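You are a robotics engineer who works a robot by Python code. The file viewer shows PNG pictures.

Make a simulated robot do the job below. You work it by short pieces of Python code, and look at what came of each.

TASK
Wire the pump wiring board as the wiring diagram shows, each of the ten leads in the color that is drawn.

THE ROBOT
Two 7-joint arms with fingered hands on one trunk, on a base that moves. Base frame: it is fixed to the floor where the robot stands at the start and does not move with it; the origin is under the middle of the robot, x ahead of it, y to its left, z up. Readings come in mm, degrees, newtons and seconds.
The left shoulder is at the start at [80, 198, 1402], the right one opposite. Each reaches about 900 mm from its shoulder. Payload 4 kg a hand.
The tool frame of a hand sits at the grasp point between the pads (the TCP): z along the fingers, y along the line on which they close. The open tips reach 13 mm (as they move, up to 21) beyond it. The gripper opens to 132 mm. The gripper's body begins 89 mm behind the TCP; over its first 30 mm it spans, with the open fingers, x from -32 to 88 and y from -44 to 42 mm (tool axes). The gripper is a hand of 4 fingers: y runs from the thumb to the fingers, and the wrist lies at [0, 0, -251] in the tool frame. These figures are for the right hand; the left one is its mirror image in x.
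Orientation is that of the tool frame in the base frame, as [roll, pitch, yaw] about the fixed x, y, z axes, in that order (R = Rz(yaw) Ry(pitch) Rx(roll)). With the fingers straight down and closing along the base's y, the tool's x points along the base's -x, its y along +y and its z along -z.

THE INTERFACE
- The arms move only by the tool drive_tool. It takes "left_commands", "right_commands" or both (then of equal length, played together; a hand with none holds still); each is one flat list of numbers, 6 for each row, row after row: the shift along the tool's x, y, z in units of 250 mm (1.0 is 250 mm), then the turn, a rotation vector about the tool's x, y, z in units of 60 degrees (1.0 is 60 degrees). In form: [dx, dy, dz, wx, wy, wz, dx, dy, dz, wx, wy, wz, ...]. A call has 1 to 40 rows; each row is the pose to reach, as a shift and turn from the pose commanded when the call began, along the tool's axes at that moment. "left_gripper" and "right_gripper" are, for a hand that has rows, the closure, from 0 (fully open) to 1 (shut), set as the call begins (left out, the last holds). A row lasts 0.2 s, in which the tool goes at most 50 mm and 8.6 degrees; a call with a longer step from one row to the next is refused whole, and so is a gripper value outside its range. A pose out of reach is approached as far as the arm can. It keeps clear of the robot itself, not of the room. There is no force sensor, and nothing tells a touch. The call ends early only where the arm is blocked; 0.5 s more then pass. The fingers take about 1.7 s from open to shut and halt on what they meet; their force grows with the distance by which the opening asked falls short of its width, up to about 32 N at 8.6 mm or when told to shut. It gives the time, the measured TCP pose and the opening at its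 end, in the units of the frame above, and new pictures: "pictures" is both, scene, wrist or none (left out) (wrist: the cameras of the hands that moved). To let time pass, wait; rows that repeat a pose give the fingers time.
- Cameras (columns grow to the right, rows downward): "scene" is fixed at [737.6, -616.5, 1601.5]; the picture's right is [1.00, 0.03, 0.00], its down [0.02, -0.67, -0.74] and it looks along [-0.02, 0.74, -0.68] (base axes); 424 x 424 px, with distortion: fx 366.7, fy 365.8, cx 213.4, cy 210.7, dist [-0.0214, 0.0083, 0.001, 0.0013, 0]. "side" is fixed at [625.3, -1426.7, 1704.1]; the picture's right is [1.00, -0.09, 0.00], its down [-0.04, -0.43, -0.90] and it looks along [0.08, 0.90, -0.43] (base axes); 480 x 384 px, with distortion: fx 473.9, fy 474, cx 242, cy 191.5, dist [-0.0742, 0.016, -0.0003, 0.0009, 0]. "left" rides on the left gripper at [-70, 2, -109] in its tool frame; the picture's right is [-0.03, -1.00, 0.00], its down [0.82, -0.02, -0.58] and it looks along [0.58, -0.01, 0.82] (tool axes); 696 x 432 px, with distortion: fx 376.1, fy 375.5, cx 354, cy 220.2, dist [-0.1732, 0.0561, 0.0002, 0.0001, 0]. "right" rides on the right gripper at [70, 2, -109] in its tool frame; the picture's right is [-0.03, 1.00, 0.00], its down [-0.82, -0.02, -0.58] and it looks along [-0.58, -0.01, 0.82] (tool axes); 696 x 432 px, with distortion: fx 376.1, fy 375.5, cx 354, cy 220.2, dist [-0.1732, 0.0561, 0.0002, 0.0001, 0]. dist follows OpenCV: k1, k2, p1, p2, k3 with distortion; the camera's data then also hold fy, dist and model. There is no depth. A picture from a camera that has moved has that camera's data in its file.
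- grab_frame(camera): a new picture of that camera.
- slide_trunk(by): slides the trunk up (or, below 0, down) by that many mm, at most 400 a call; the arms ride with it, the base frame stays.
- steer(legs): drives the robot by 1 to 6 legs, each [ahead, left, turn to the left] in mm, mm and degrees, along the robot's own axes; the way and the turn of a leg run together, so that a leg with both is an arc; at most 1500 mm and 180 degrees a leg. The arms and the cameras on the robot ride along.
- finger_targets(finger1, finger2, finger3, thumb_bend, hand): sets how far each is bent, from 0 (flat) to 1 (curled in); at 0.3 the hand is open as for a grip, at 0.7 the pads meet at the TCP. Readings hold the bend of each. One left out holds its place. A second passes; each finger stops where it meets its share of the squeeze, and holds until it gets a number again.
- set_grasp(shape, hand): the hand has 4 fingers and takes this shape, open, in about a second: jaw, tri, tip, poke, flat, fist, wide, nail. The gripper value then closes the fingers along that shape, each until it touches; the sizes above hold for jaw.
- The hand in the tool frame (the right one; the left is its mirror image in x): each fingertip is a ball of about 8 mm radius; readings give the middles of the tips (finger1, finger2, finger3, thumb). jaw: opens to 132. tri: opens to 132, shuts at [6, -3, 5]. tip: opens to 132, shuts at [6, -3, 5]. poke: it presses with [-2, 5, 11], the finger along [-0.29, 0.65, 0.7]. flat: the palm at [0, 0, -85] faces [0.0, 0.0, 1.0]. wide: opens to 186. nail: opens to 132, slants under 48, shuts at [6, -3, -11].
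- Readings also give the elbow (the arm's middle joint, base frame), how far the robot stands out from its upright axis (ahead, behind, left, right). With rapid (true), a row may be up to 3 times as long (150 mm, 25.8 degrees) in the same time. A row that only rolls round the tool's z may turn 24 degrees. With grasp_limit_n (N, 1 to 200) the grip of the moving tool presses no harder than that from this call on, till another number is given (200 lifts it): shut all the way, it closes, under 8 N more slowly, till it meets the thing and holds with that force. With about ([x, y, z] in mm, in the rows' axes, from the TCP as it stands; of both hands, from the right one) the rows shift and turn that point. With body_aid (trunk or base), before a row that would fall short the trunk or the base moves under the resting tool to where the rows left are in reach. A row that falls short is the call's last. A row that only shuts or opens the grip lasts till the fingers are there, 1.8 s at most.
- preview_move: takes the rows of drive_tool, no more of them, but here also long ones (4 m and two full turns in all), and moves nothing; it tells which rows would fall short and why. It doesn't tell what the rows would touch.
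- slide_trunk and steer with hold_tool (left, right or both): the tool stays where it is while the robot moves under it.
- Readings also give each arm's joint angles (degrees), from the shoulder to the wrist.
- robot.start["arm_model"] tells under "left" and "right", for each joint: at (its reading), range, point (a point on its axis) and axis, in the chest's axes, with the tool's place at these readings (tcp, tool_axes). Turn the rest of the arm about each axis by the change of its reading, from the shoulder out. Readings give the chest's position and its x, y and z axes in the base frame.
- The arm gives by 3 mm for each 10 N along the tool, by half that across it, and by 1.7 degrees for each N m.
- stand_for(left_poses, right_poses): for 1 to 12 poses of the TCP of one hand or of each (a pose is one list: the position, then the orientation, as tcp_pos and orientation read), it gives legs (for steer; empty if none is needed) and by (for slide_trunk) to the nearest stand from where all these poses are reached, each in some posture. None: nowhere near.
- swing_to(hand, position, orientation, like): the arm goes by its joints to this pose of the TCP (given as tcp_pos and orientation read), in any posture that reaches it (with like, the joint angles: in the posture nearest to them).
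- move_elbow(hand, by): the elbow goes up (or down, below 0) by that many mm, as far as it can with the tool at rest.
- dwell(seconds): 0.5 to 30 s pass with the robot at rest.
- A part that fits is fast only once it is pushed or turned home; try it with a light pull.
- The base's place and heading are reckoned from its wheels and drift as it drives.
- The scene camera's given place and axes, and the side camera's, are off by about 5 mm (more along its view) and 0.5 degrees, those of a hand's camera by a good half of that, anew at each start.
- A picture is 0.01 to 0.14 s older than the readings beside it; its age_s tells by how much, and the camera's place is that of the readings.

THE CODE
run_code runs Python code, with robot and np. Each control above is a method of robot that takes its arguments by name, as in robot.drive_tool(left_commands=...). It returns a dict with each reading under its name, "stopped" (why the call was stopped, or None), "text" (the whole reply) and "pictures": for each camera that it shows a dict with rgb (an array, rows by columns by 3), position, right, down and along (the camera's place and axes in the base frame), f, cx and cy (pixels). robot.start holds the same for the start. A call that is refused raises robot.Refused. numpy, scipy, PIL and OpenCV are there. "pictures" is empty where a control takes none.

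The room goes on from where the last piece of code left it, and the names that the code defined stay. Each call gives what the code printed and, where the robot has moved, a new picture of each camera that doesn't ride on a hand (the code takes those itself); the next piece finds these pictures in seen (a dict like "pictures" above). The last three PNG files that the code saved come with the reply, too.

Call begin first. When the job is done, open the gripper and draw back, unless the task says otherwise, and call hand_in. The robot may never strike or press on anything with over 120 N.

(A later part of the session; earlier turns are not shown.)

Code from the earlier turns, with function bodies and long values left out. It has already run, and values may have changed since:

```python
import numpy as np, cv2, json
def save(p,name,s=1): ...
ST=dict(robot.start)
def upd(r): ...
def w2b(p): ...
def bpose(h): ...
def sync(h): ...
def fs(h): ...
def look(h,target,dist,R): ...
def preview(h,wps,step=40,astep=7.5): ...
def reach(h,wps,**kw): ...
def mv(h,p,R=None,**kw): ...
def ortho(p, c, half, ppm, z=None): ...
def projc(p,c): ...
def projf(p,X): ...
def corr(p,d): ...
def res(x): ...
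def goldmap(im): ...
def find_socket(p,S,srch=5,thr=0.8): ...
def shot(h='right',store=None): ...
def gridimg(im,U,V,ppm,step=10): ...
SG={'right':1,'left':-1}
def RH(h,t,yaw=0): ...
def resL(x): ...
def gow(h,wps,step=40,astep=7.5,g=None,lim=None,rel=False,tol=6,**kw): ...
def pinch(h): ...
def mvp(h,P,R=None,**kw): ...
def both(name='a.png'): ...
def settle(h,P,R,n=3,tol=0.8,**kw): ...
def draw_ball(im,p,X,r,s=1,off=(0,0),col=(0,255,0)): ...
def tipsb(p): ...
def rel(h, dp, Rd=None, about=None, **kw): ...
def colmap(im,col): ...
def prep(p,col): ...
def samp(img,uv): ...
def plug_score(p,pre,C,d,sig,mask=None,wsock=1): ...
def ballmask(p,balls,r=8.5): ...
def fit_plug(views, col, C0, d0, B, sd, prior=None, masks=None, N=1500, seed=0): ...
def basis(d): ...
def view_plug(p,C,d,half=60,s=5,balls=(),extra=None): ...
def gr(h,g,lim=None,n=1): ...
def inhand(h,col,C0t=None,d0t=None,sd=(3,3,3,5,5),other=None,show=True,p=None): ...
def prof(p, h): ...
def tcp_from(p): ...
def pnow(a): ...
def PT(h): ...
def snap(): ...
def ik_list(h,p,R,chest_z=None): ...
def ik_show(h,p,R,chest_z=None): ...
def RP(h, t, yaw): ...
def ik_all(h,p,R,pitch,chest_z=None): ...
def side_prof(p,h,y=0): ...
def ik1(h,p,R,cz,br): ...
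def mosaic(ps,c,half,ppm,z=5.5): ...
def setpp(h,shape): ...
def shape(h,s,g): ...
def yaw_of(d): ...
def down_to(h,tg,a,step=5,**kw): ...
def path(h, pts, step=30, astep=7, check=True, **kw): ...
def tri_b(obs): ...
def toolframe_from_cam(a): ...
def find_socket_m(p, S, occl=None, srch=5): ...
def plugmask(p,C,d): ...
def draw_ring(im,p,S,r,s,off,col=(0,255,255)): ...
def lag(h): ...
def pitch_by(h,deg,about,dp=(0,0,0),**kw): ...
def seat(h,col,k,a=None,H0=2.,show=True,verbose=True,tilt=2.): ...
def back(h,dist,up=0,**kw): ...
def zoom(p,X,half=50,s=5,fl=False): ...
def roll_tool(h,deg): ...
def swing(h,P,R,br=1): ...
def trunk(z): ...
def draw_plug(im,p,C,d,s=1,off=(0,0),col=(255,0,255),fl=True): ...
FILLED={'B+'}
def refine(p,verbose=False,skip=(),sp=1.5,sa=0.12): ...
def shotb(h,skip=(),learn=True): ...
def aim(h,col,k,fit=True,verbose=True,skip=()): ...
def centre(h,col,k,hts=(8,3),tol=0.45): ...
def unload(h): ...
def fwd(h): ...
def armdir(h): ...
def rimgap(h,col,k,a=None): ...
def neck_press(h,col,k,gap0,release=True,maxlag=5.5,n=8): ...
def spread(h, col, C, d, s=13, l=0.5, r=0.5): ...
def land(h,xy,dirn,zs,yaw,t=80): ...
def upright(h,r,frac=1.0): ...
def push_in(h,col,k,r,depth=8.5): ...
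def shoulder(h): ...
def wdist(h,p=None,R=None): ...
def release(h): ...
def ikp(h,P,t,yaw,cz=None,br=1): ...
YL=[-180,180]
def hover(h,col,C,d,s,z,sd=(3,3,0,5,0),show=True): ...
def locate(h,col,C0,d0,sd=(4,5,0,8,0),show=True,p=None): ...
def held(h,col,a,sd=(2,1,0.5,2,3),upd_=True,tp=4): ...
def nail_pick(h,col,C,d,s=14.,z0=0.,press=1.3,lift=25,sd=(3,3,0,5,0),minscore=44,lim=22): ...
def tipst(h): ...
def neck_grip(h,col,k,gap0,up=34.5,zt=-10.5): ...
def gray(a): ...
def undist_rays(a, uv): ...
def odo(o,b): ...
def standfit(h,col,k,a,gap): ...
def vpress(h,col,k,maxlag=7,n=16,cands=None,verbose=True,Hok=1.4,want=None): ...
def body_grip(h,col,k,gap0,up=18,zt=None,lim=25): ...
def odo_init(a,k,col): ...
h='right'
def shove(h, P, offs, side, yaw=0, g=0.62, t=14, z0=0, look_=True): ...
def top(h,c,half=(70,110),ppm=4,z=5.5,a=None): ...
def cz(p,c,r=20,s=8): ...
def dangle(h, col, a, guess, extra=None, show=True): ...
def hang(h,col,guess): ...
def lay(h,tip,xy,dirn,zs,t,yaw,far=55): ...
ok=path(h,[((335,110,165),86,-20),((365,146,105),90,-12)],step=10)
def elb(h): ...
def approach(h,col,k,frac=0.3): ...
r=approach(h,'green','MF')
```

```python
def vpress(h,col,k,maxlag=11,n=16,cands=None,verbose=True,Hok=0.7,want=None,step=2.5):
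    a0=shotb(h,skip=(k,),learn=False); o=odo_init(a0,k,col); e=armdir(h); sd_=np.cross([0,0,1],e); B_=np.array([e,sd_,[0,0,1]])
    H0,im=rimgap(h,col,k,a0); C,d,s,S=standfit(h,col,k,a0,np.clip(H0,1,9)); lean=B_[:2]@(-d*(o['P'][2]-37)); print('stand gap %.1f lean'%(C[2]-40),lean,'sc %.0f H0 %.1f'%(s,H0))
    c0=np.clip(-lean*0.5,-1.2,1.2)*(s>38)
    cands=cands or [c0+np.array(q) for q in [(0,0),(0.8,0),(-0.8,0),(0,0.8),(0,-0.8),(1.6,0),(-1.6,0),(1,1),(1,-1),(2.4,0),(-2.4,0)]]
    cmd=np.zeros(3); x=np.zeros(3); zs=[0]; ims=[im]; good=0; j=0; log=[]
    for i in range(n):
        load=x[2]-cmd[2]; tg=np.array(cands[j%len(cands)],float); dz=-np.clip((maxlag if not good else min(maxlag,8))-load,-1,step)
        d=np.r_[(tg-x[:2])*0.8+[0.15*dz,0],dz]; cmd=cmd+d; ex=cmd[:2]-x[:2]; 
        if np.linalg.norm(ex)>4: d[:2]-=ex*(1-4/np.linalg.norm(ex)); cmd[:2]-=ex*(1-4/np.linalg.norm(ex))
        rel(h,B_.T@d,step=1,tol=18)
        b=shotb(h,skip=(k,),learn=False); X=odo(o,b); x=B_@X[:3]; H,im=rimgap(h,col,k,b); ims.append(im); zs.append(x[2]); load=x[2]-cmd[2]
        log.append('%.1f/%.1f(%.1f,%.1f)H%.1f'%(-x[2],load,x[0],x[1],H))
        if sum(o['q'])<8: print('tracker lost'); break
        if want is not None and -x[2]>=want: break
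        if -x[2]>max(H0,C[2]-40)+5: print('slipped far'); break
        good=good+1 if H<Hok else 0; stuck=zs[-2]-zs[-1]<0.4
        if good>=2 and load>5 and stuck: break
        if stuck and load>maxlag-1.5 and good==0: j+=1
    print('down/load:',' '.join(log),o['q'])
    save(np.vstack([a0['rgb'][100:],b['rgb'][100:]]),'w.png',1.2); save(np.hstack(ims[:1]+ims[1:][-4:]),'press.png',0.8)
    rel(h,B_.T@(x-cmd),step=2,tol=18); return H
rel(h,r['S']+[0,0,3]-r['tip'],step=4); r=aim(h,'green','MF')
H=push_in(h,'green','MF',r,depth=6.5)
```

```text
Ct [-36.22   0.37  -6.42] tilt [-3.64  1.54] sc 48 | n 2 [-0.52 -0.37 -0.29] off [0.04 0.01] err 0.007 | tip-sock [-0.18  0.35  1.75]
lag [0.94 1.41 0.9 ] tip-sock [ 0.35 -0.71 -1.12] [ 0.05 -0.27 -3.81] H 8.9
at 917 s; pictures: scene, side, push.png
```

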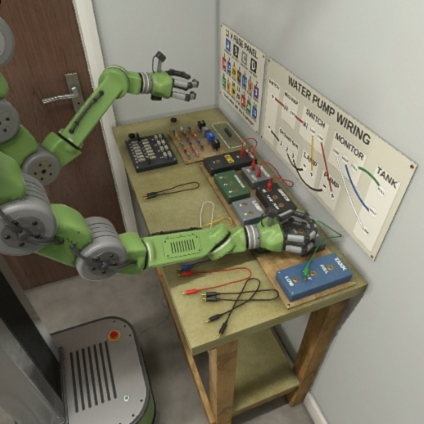

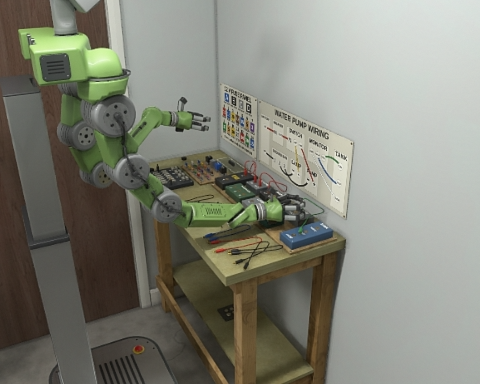

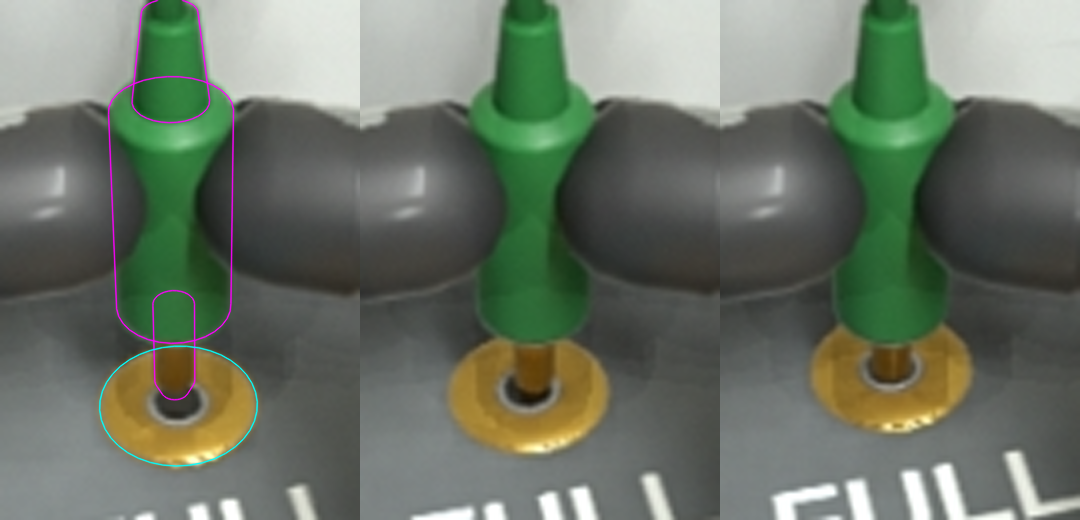

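```python
H=vpress(h,'green','MF')
```

```text
stand gap 9.6 lean [-0.16 -0.68] sc 48 H0 8.9
down/load: 1.2/1.3(-0.3,0.1)H7.6 3.0/2.0(-0.0,0.3)H6.0 4.0/3.5(0.3,0.4)H5.6 5.6/4.4(-0.4,0.7)H4.0 8.8/3.7(0.0,0.7)H1.2 9.9/5.1(0.2,0.5)H0.6 10.0/7.5(0.1,0.5)H0.6 (26, 30)
at 924 s; pictures: scene, side, w.png, press.png
```

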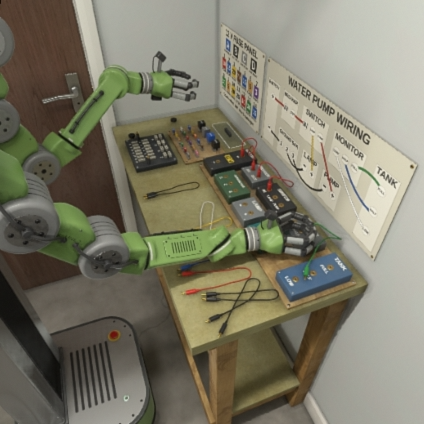

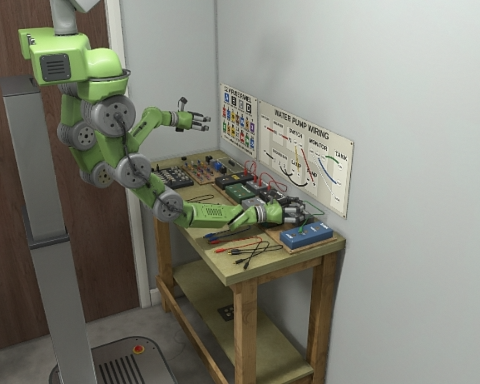

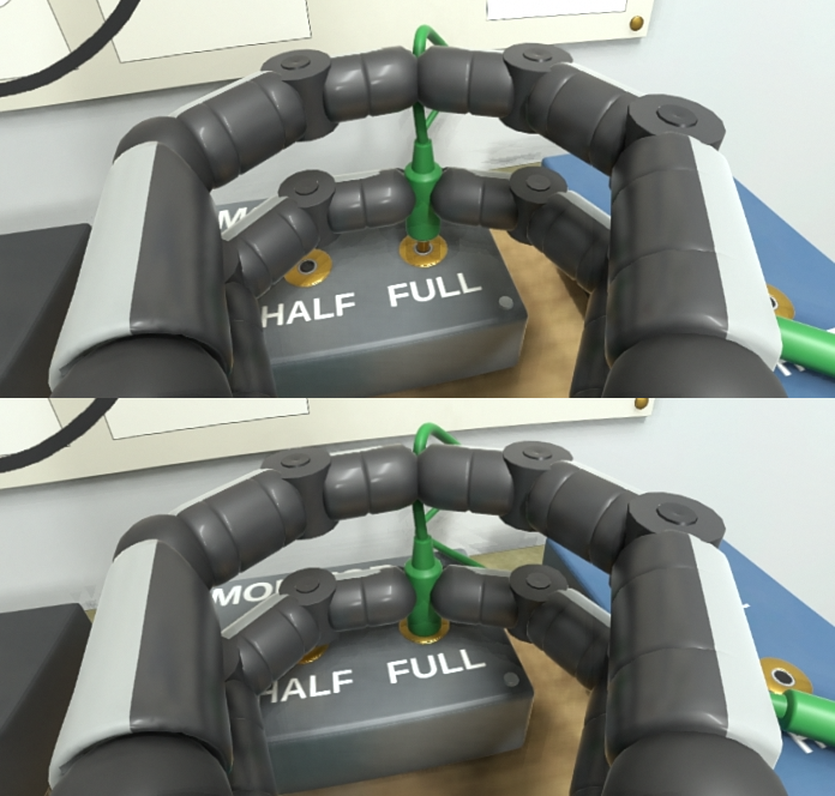

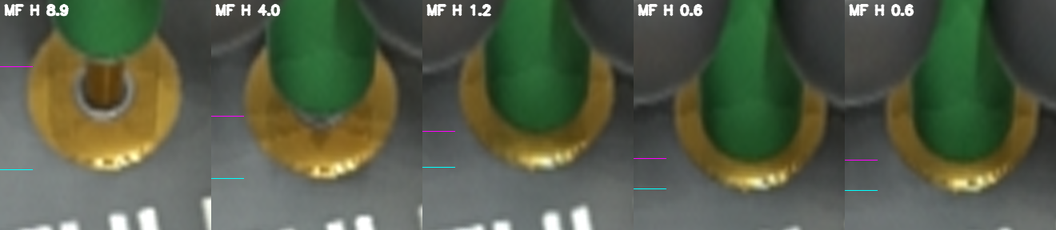

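```python
def done(h,col,k,bk=50,up=8):
    gr(h,0.8,lim=200); upd(robot.dwell(seconds=0.5)); H1,i1=rimgap(h,col,k); back(h,bk,up,step=8); a=shotb(h,skip=(k,)); H2,i2=rimgap(h,col,k,a)
    print(k,'after release H %.1f, from afar %.1f'%(H1,H2)); FILLED.add(k); save(np.hstack([i1,i2]),'g.png',0.8); return a
a=done(h,'green','MF')
path(h,[((300,120,130),85,-20),((280,70,150),70,-30)],step=20)
a=shotb(h); save(a['rgb'],'w.png',1.3); top(h,(330,70),(80,100),4,45.3,a); print(ST['right_joint angles'])
```

```text
MF after release H 0.6, from afar -0.4
[-8.5, -27.2, 65.5, 56.4, 110.9, 52.0, -42.8]
at 930 s; pictures: scene, side, g.png, w.png, top.png
```

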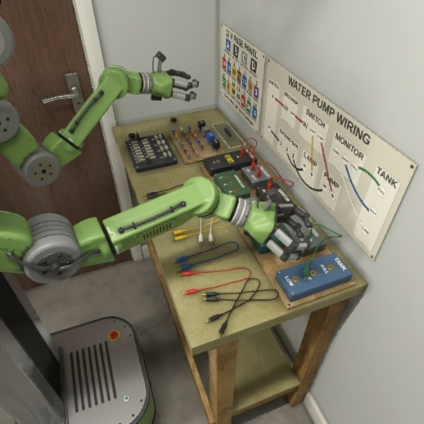

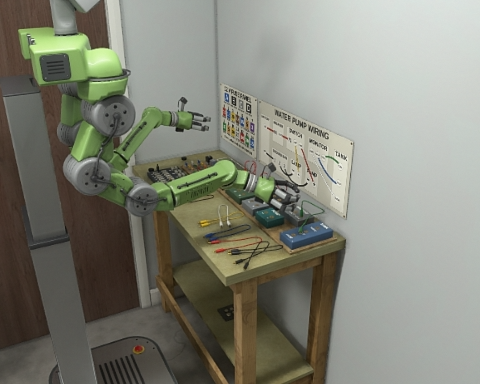

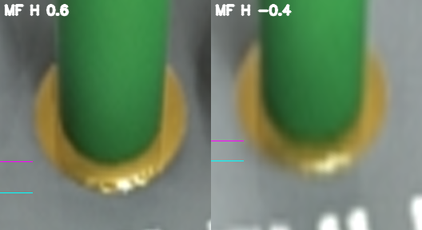

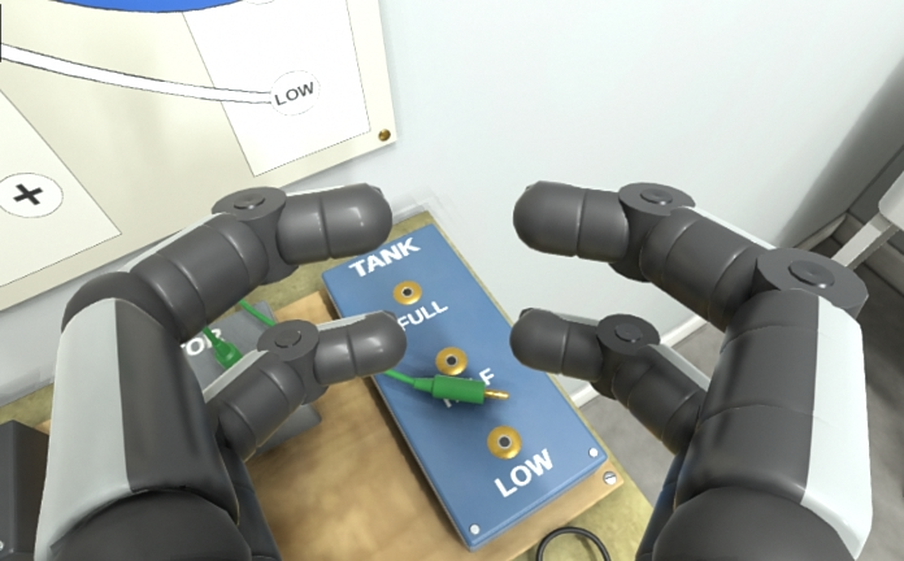

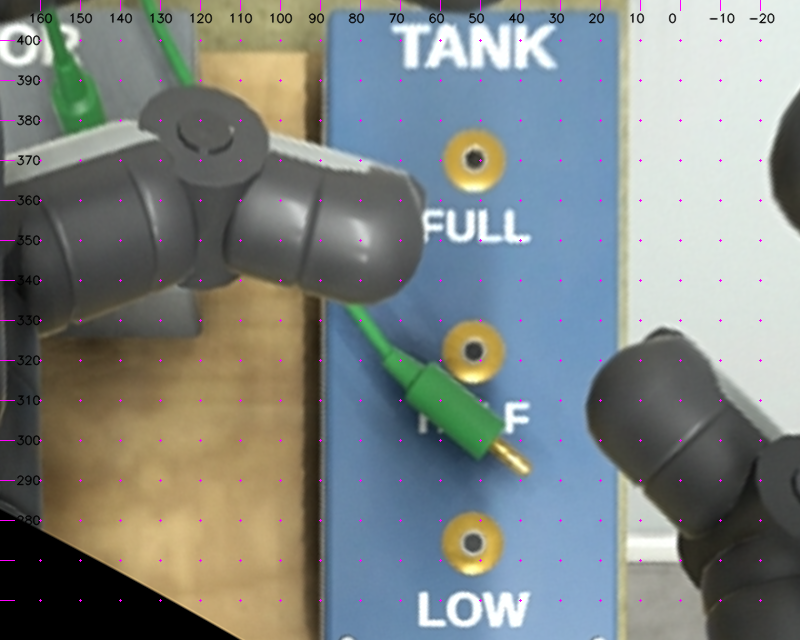

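```python
for y in (40,45,50): print(y,ikp(h,(310,60,50),0,y),ikp(h,(310,60,120),0,y))
YL[:]=[-180,44]
ok=path(h,[((280,60,150),35,-25),((295,55,140),0,0),((305,55,120),0,44)],step=20); print(ok,ST['right_joint angles'],wdist(h))
a=shotb(h); C,d,s=fit_plug([a],'green',(299.5,47,45.3),(-.62,-.78,0),basis(np.array([-.62,-.78,0])),(3,3,1,6,8),masks=[ballmask(a,tipsb(a))]); print(C,d,s,yaw_of(d))
save(view_plug(a,C,d,75,3),'loc.png'); save(a['rgb'],'w.png',1.3)
```

```text
40 pit -15..-5 j5 153..148 j6 89..102 j7 -161..-167 pit 0..10 j5 144..136 j6 109..124 j7 -170..-179
45 pit -15..-5 j5 153..148 j6 89..102 j7 -166..-172 pit 0..10 j5 144..136 j6 109..124 j7 -175..176
50 pit -25..-5 j5 158..148 j6 76..102 j7 -167..-177 pit 0..10 j5 144..136 j6 109..124 j7 179..171
True [5.2, 42.4, 39.2, 6.6, 145.9, 106.4, -173.6] 610.4947061963853
[299.93  47.39  46.01] [-0.64 -0.77  0.05] 58.90501349956617 50.34163902961422
at 935 s; pictures: scene, side, loc.png, w.png
```

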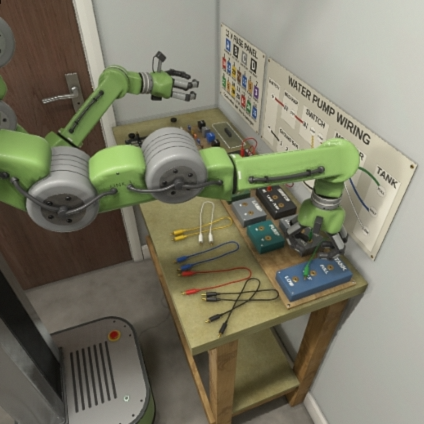

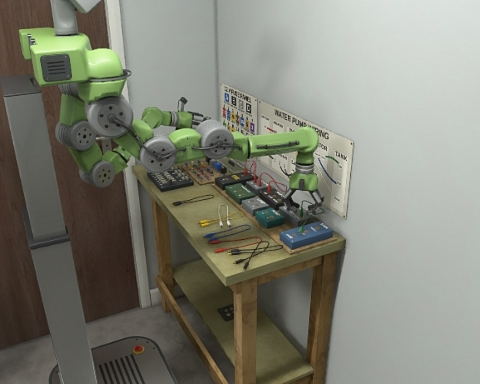

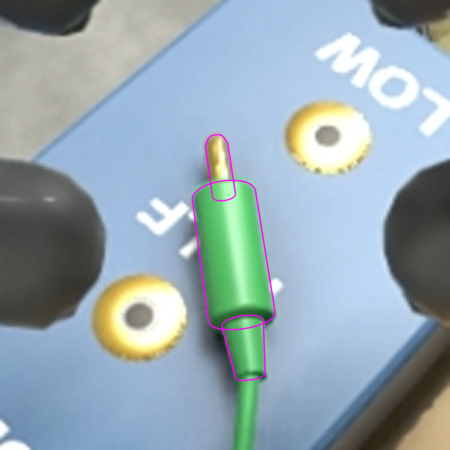

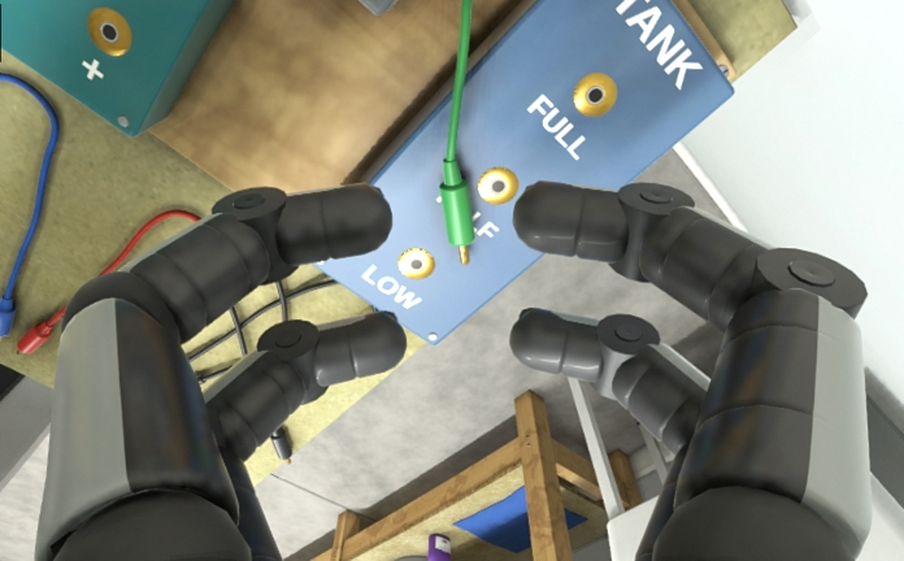

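```python
gr(h,0.86,lim=200); upd(robot.dwell(seconds=0.5))
nail_pick(h,'green',C,[d[0],d[1],0],s=16,z0=39.8,press=0.8)
a=shot(h); save(a['rgb'],'w.png',1.3); print(ST['right_joint angles'])
```

```text
plug [298.77  45.62  45.3 ] yaw 50 score 56.8
down [310.11  61.08  48.97] target [309.03  57.9   48.8 ]
[0.75, 0.74, 0.74, 0.62] [[18.4, 4.8, -10.0], [-17.8, 10.0, -11.5], [-17.5, -10.3, -11.2], [19.2, -6.9, -10.0]] 0.3
held [-34.51   0.09  -6.5 ] [ 0.55 -5.4 ] score 52
[5.1, 45.9, 25.9, 14.3, 147.6, 104.0, -172.4]
at 945 s; pictures: scene, side, loc.png, w.png
```

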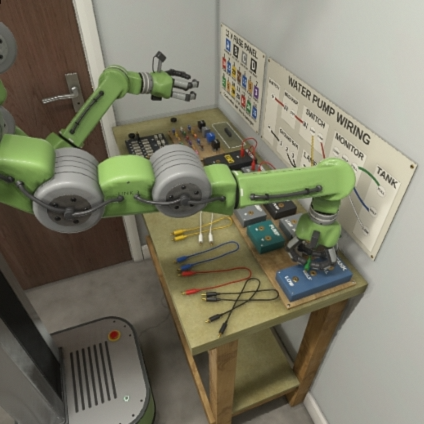

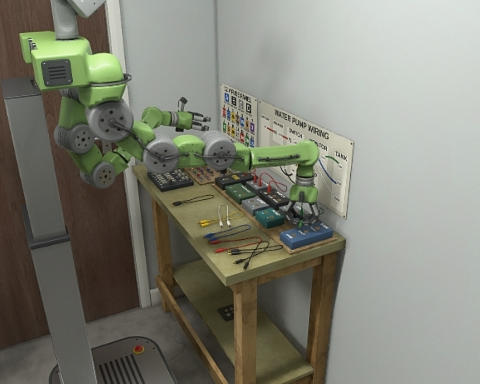

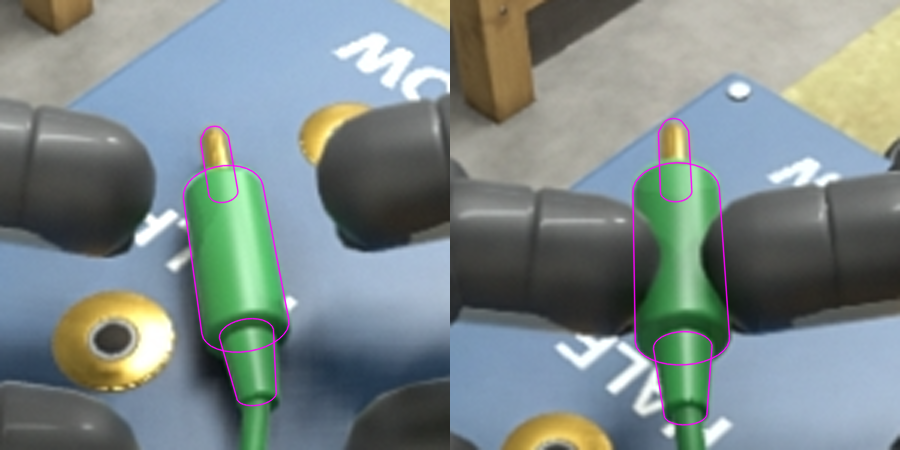

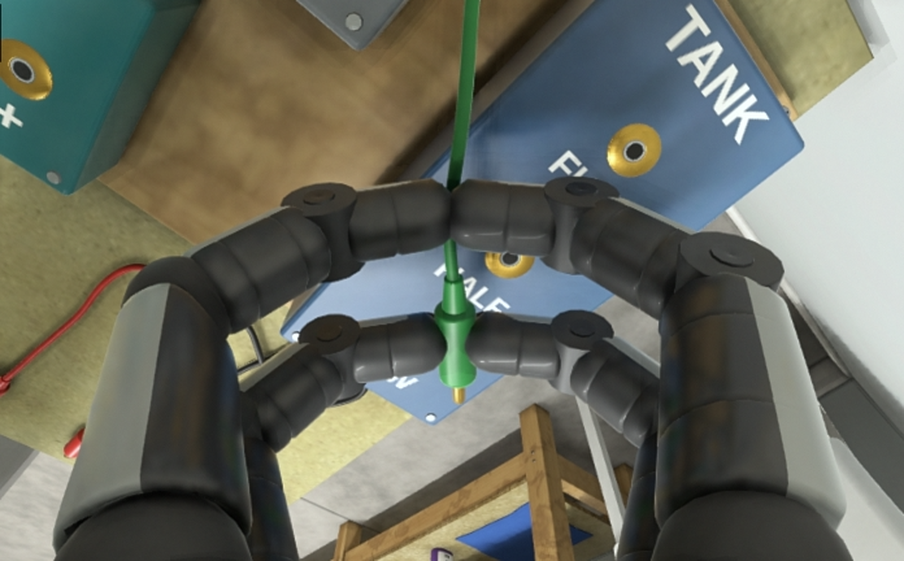

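```python
YL[:]=[-180,180]
ok=path(h,[((312,62,115),3,15),((315,62,130),20,-25),((335,58,135),70,-32),((355,52,115),90,-15),((364,50,100),90,-10)],step=15); print(ok,ST['right_joint angles'],elb(h))
if ok: r=approach(h,'green','TF')
```

```text
True [4.6, 15.5, -10.0, 80.0, 43.9, 7.4, 42.5] [-173.5   121.55  177.2 ]
Ct [-33.14   0.53  -6.1 ] tilt [-4.58 -0.17] sc 49 | n 1 [-0.03  0.63  0.42] off [0.95 1.27] err 0.016 | tip-sock [-5.32  1.02 33.9 ]
Ct [-33.14   0.54  -6.2 ] tilt [-3.98 -0.04] sc 50 | n 2 [ 0.06  1.16 -0.36] off [ 0.05 -0.04] err 0.019 | tip-sock [ 0.37 -0.15  6.5 ]
elbow [-160.19  120.9   183.6 ] wd 579 pitch 91.1
at 953 s; pictures: scene, side, w.png, aim.png
```

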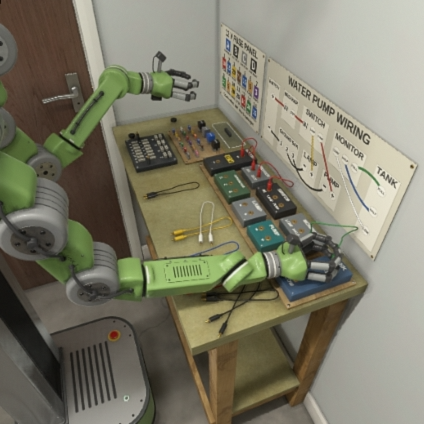

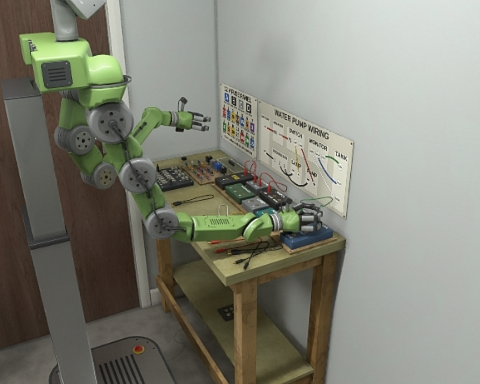

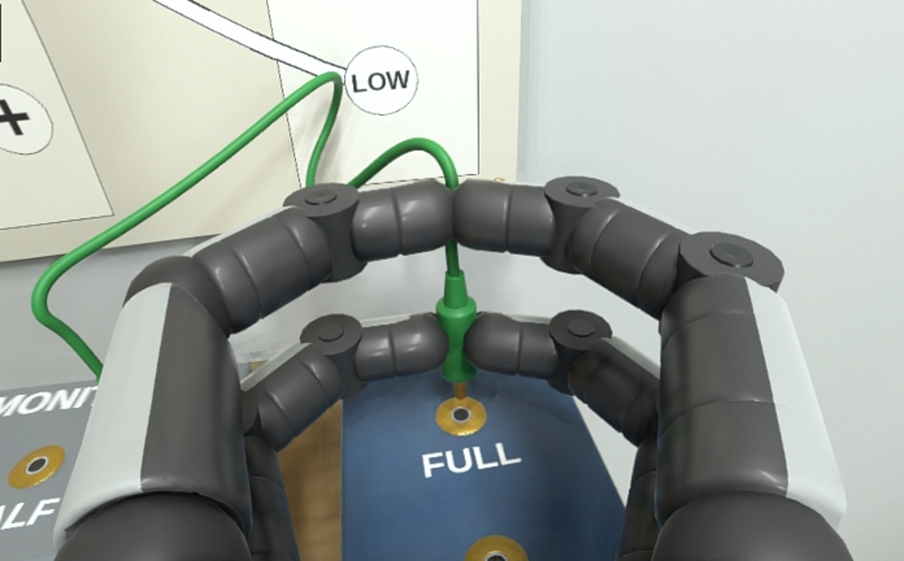

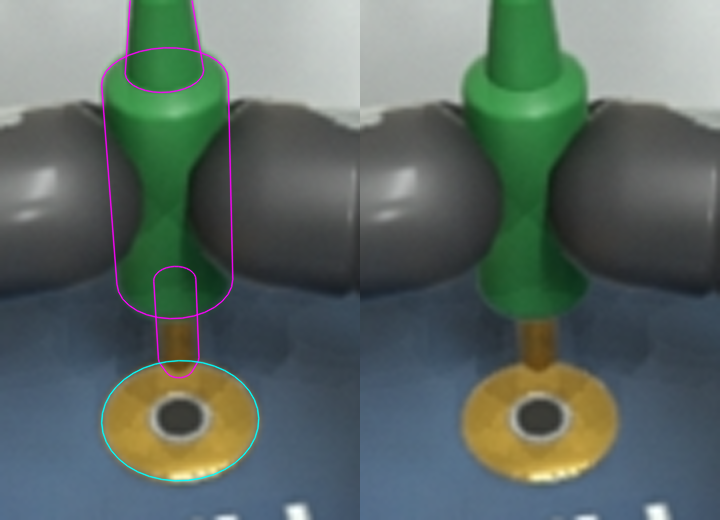

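```python
rel(h,[0,0,8],step=8); upd(robot.move_elbow(hand=h,by=40.)); sync(h); print(elb(h),ST['right_joint angles'])
def enter(h,col,k):
    r=aim(h,col,k,verbose=False)
    if (r['tip']-r['S'])[2]>8.5: rel(h,r['S']+[0,0,7]-r['tip'],step=6); r=aim(h,col,k,verbose=False)
    rel(h,r['S']+[0,0,3]-r['tip'],step=4); r=aim(h,col,k)
    if r['err']>0.1 or r['s']<38 or np.linalg.norm((r['tip']-r['S'])[:2])>2: save(np.hstack([r['im'],r['raw']]),'aim.png'); print('not entering'); return 99
    H=push_in(h,col,k,r,depth=6.5); r2=aim(h,col,k,verbose=False,skip=(k,)); e=r2['tip']-r2['S']; print('after entry',e,'tilt',np.degrees(r2['d'][:2]))
    return H if e[2]<-2 and np.linalg.norm(e[:2])<1.6 else 99
H=enter(h,'green','TF')
if H<11: H=vpress(h,'green','TF')
```

```text
[-157.09  120.78  198.5 ] [4.7, 20.4, -13.7, 70.5, 13.9, 16.9, 68.4]
Ct [-33.11   0.55  -6.11] tilt [-3.57 -0.2 ] sc 51 | n 2 [-0.73  0.3  -0.51] off [ 0.05 -0.02] err 0.017 | tip-sock [0.25 0.21 2.38]
lag [-2.79 -0.    1.54] tip-sock [-0.83  0.35 -1.91] [-0.41  0.31 -5.89] H 6.2
after entry [-2.43  0.83 -5.78] tilt [-7.9   0.81]
at 959 s; pictures: scene, side, push.png
```

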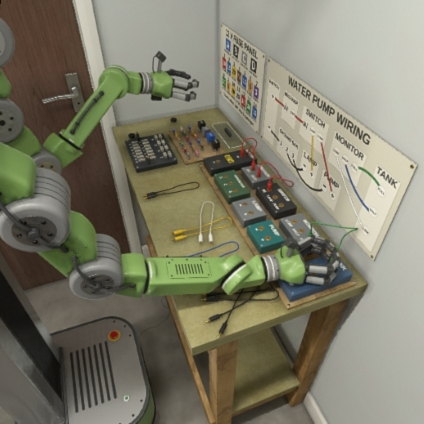

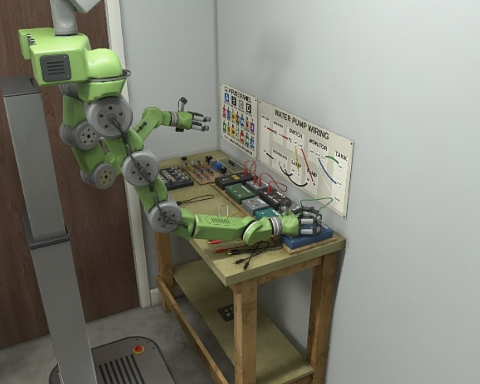

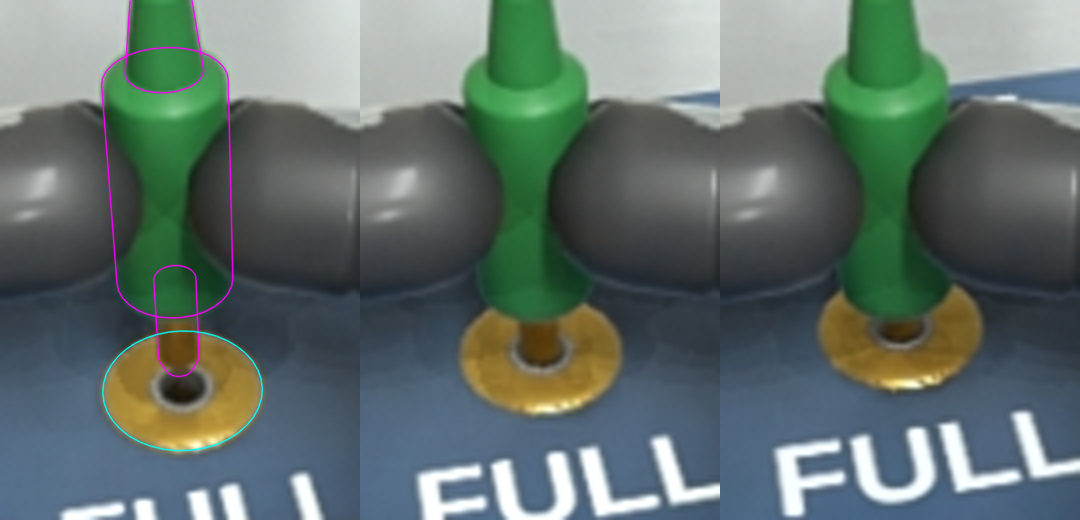

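```python
def enter(h,col,k):
    r=aim(h,col,k,verbose=False)
    if (r['tip']-r['S'])[2]>8.5: rel(h,r['S']+[0,0,7]-r['tip'],step=6); r=aim(h,col,k,verbose=False)
    rel(h,r['S']+[0,0,3]-r['tip'],step=4); r=aim(h,col,k)
    if r['err']>0.1 or r['s']<38 or np.linalg.norm((r['tip']-r['S'])[:2])>2: save(np.hstack([r['im'],r['raw']]),'aim.png'); print('not entering'); return 99
    H=push_in(h,col,k,r,depth=6.5); r2=aim(h,col,k,fit=False,verbose=False,skip=(k,)); e=r2['tip']-r2['S']; print('after entry',e)
    return H if e[2]<-2 and np.linalg.norm(e[:2])<1.8 else 99
H=vpress(h,'green','TF')
```

```text
stand gap 7.4 lean [-0.33  0.52] sc 45 H0 6.2
down/load: 0.8/1.7(-0.1,-0.0)H5.8 1.5/3.5(-0.4,-0.2)H5.0 2.4/5.1(-0.1,-0.1)H4.7 4.3/5.7(0.0,-0.1)H2.8 6.0/6.5(0.4,-0.1)H1.5 6.9/8.1(0.5,-0.3)H0.9 7.1/10.4(0.4,-0.4)H0.7 7.0/11.0(0.4,-0.4)H0.7 7.1/11.0(0.4,-0.3)H0.6 7.1/10.0(0.3,-0.3)H0.6 (7, 26)
at 968 s; pictures: scene, side, w.png, press.png
```

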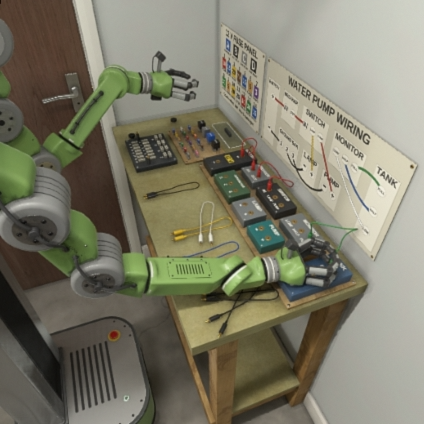

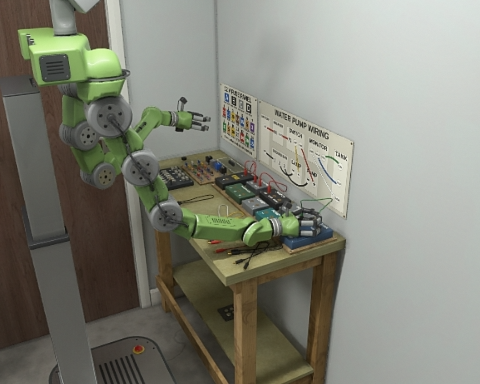

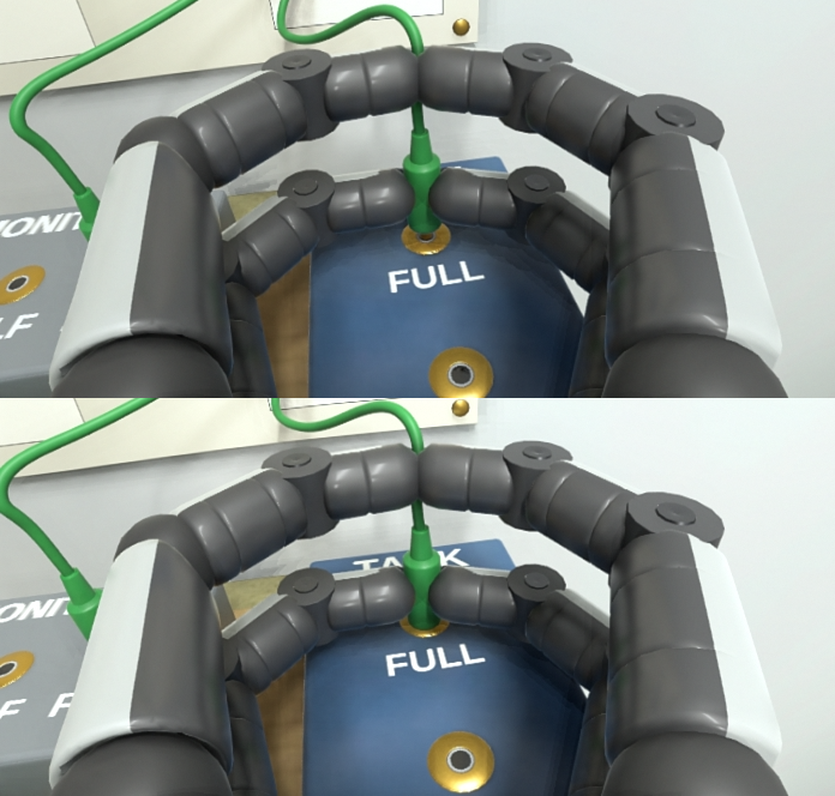

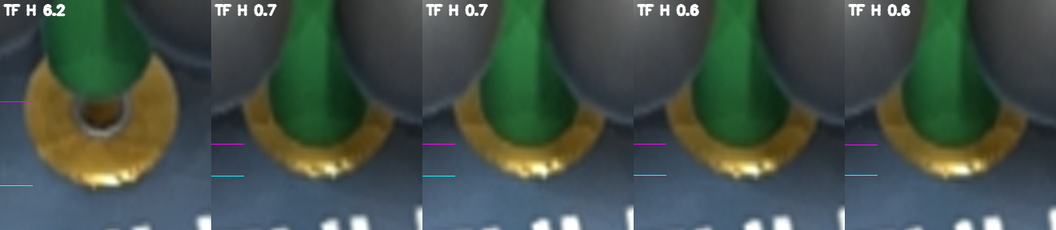

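```python
gr(h,0.82,lim=200); upd(robot.dwell(seconds=0.5))
g=body_grip(h,'green','TF',0.8,up=19)
H=vpress(h,'green','TF',maxlag=10,n=5,cands=[(0,0)],Hok=0.0)
a=done(h,'green','TF')
```

```text
gap 1.8 sc 49 d [ 0.06 -0.01] corr [0.37 0.02 3.96]
gap 1.4 sc 49 d [ 0.04 -0.01] corr [ 0.8 -0.3 -0.6]
stand gap 1.6 lean [-1.17 -0.08] sc 43 H0 0.7
down/load: 0.0/2.5(-0.0,0.1)H0.7 0.1/4.9(0.2,0.1)H0.8 0.2/7.3(0.3,-0.0)H0.9 0.5/9.5(0.1,-0.2)H0.8 0.6/10.0(0.1,-0.2)H0.8 (6, 29)
TF after release H 0.7, from afar -0.3
at 983 s; pictures: scene, side, w.png, press.png, g.png
```

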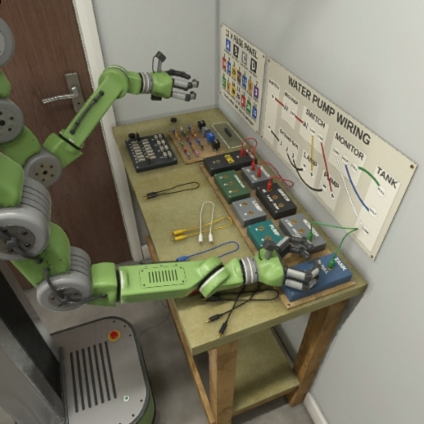

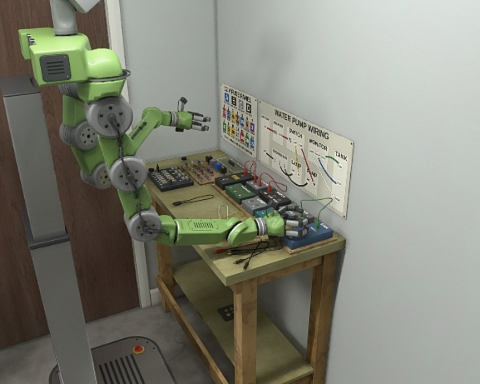

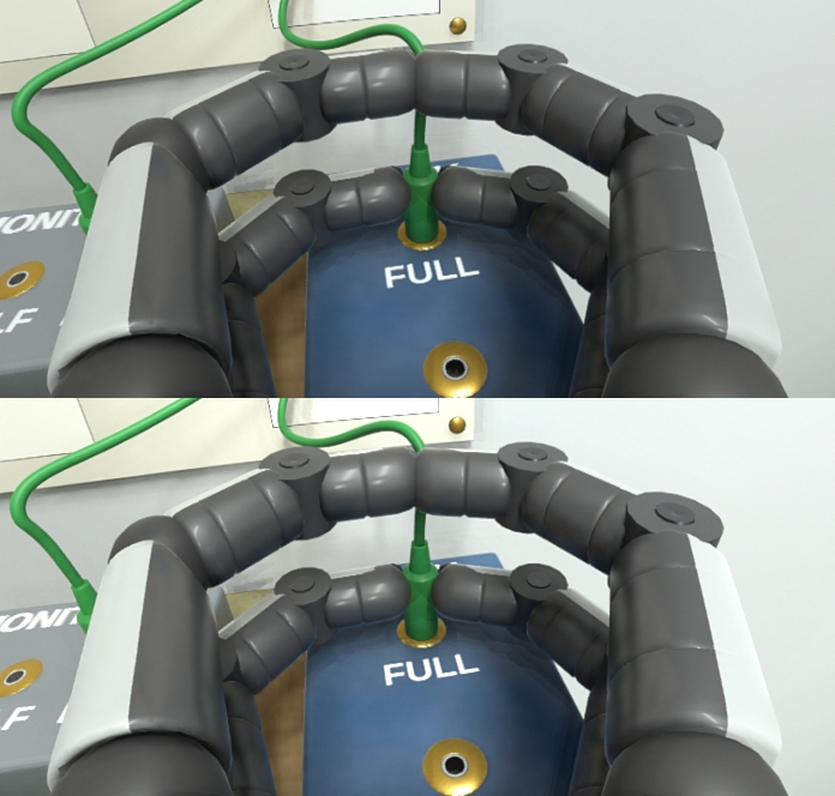

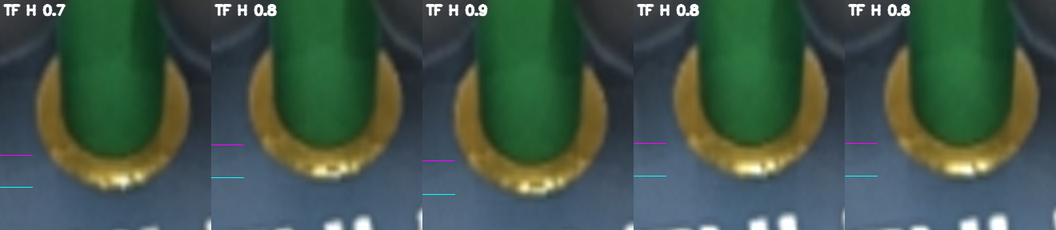

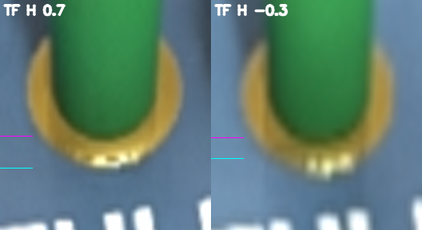

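```python
def to_front(h,P,yaw=0):
    s=-SG[h]; p=pinch(h); R=bpose(h)[1]; y0=np.degrees(np.arctan2(R[1,2],R[0,2]))
    ap=lambda Q: np.degrees(np.arctan2(Q[1]-shoulder(h)[1],Q[0]-251-shoulder(h)[0]+120))
    P1=np.array([p[0]-25,p[1],170]); P2=np.array([(p[0]+P[0])/2,(p[1]+P[1])/2,190])
    ok=path(h,[(P1,88,y0)],step=25); 
    if abs(ST['chest position'][2]-1390)>15: upd(robot.slide_trunk(by=float(1390-ST['chest position'][2]),hold_tool=h)); sync('left'); sync('right')
    ok=ok and path(h,[((P1+P2)/2,65,ap(P1)+s*28),(P2,30,ap(P2)+s*22),(P,8,yaw)],step=30); print(ok,ST[h+'_joint angles'],ST['chest position'][2]); return ok
to_front(h,(75,215,110)); gr(h,0.3); upd(robot.dwell(seconds=0.8)); a=top(h,(80,210),(90,150),4); save(a['rgb'],'w.png',1.2)
```

```text
True [-15.1, -41.4, 86.0, 58.1, 138.9, 116.7, -114.9] 1389.4
at 992 s; pictures: scene, side, top.png, w.png
```

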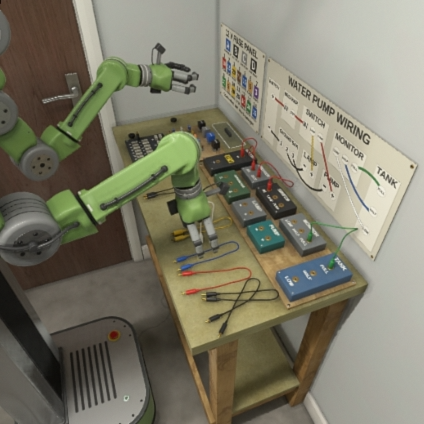

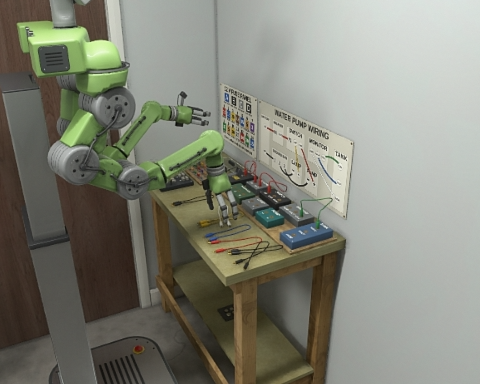

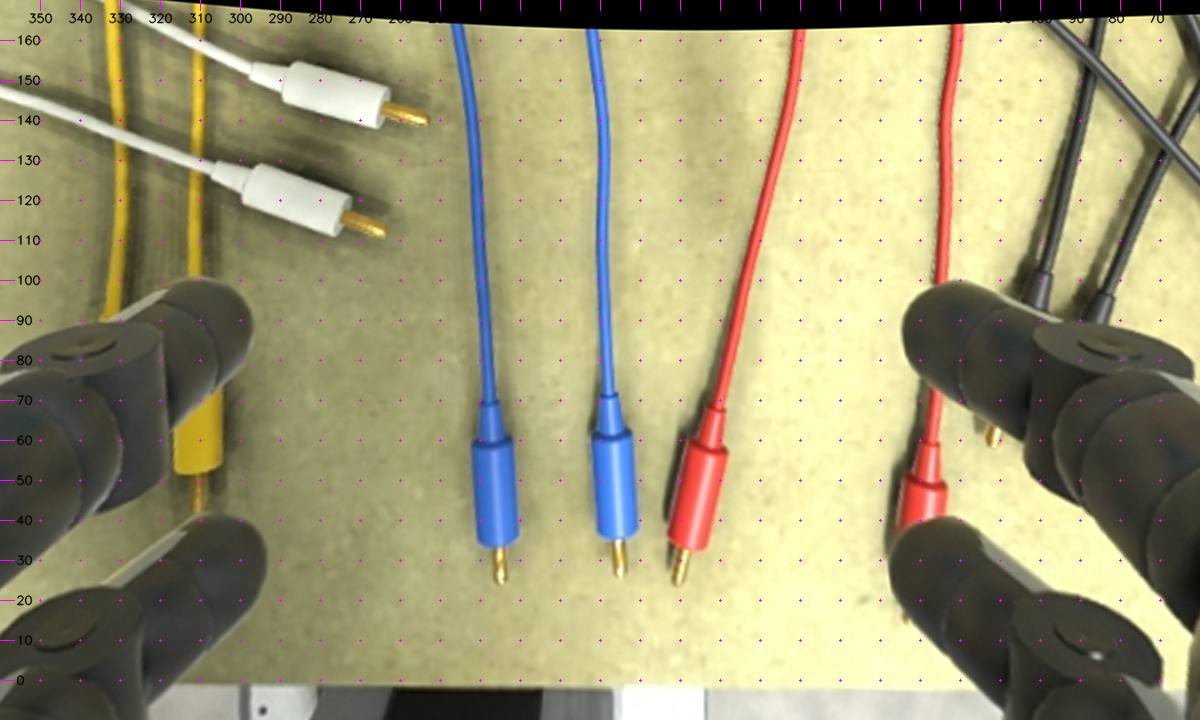

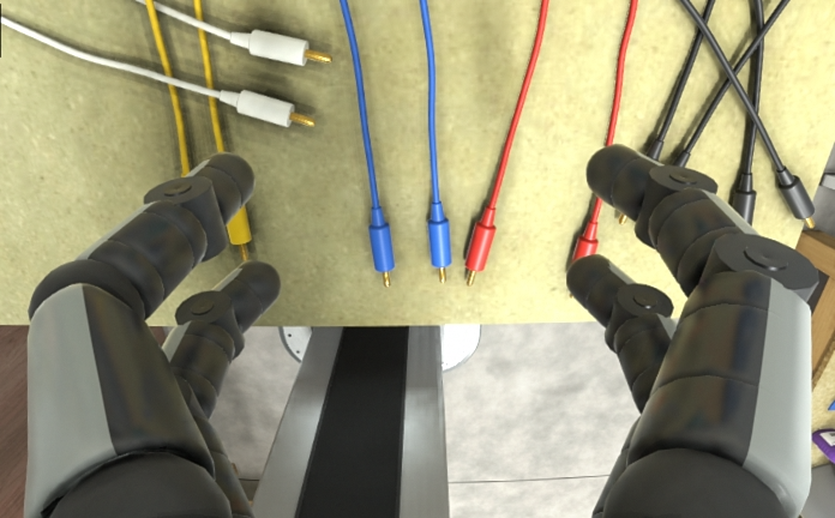

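```python
a=shove(h,(54,220.5),[(0,-31)],'R',g=0.6)
top(h,(70,215),a=a)
shape(h,'nail',0.85); upd(robot.dwell(seconds=0.5))
nail_pick(h,'blue',(35,235.5,5.5),(-1,-0.05,0),s=17)
```

```text
plug [ 33.93 235.54   5.5 ] yaw 4 score 52.3
down [ 53.62 236.83   9.03] target [ 50.89 236.7    8.5 ]
[0.76, 0.74, 0.74, 0.84] [[18.1, 5.8, -11.4], [-18.3, 9.9, -11.5], [-18.4, -10.3, -12.6], [17.9, -7.7, -9.7]] 0.0
held [-37.06   0.12  -7.33] [ 0.03 -7.18] score 51
at 1011 s; pictures: scene, side, shove.png, top.png, loc.png
```

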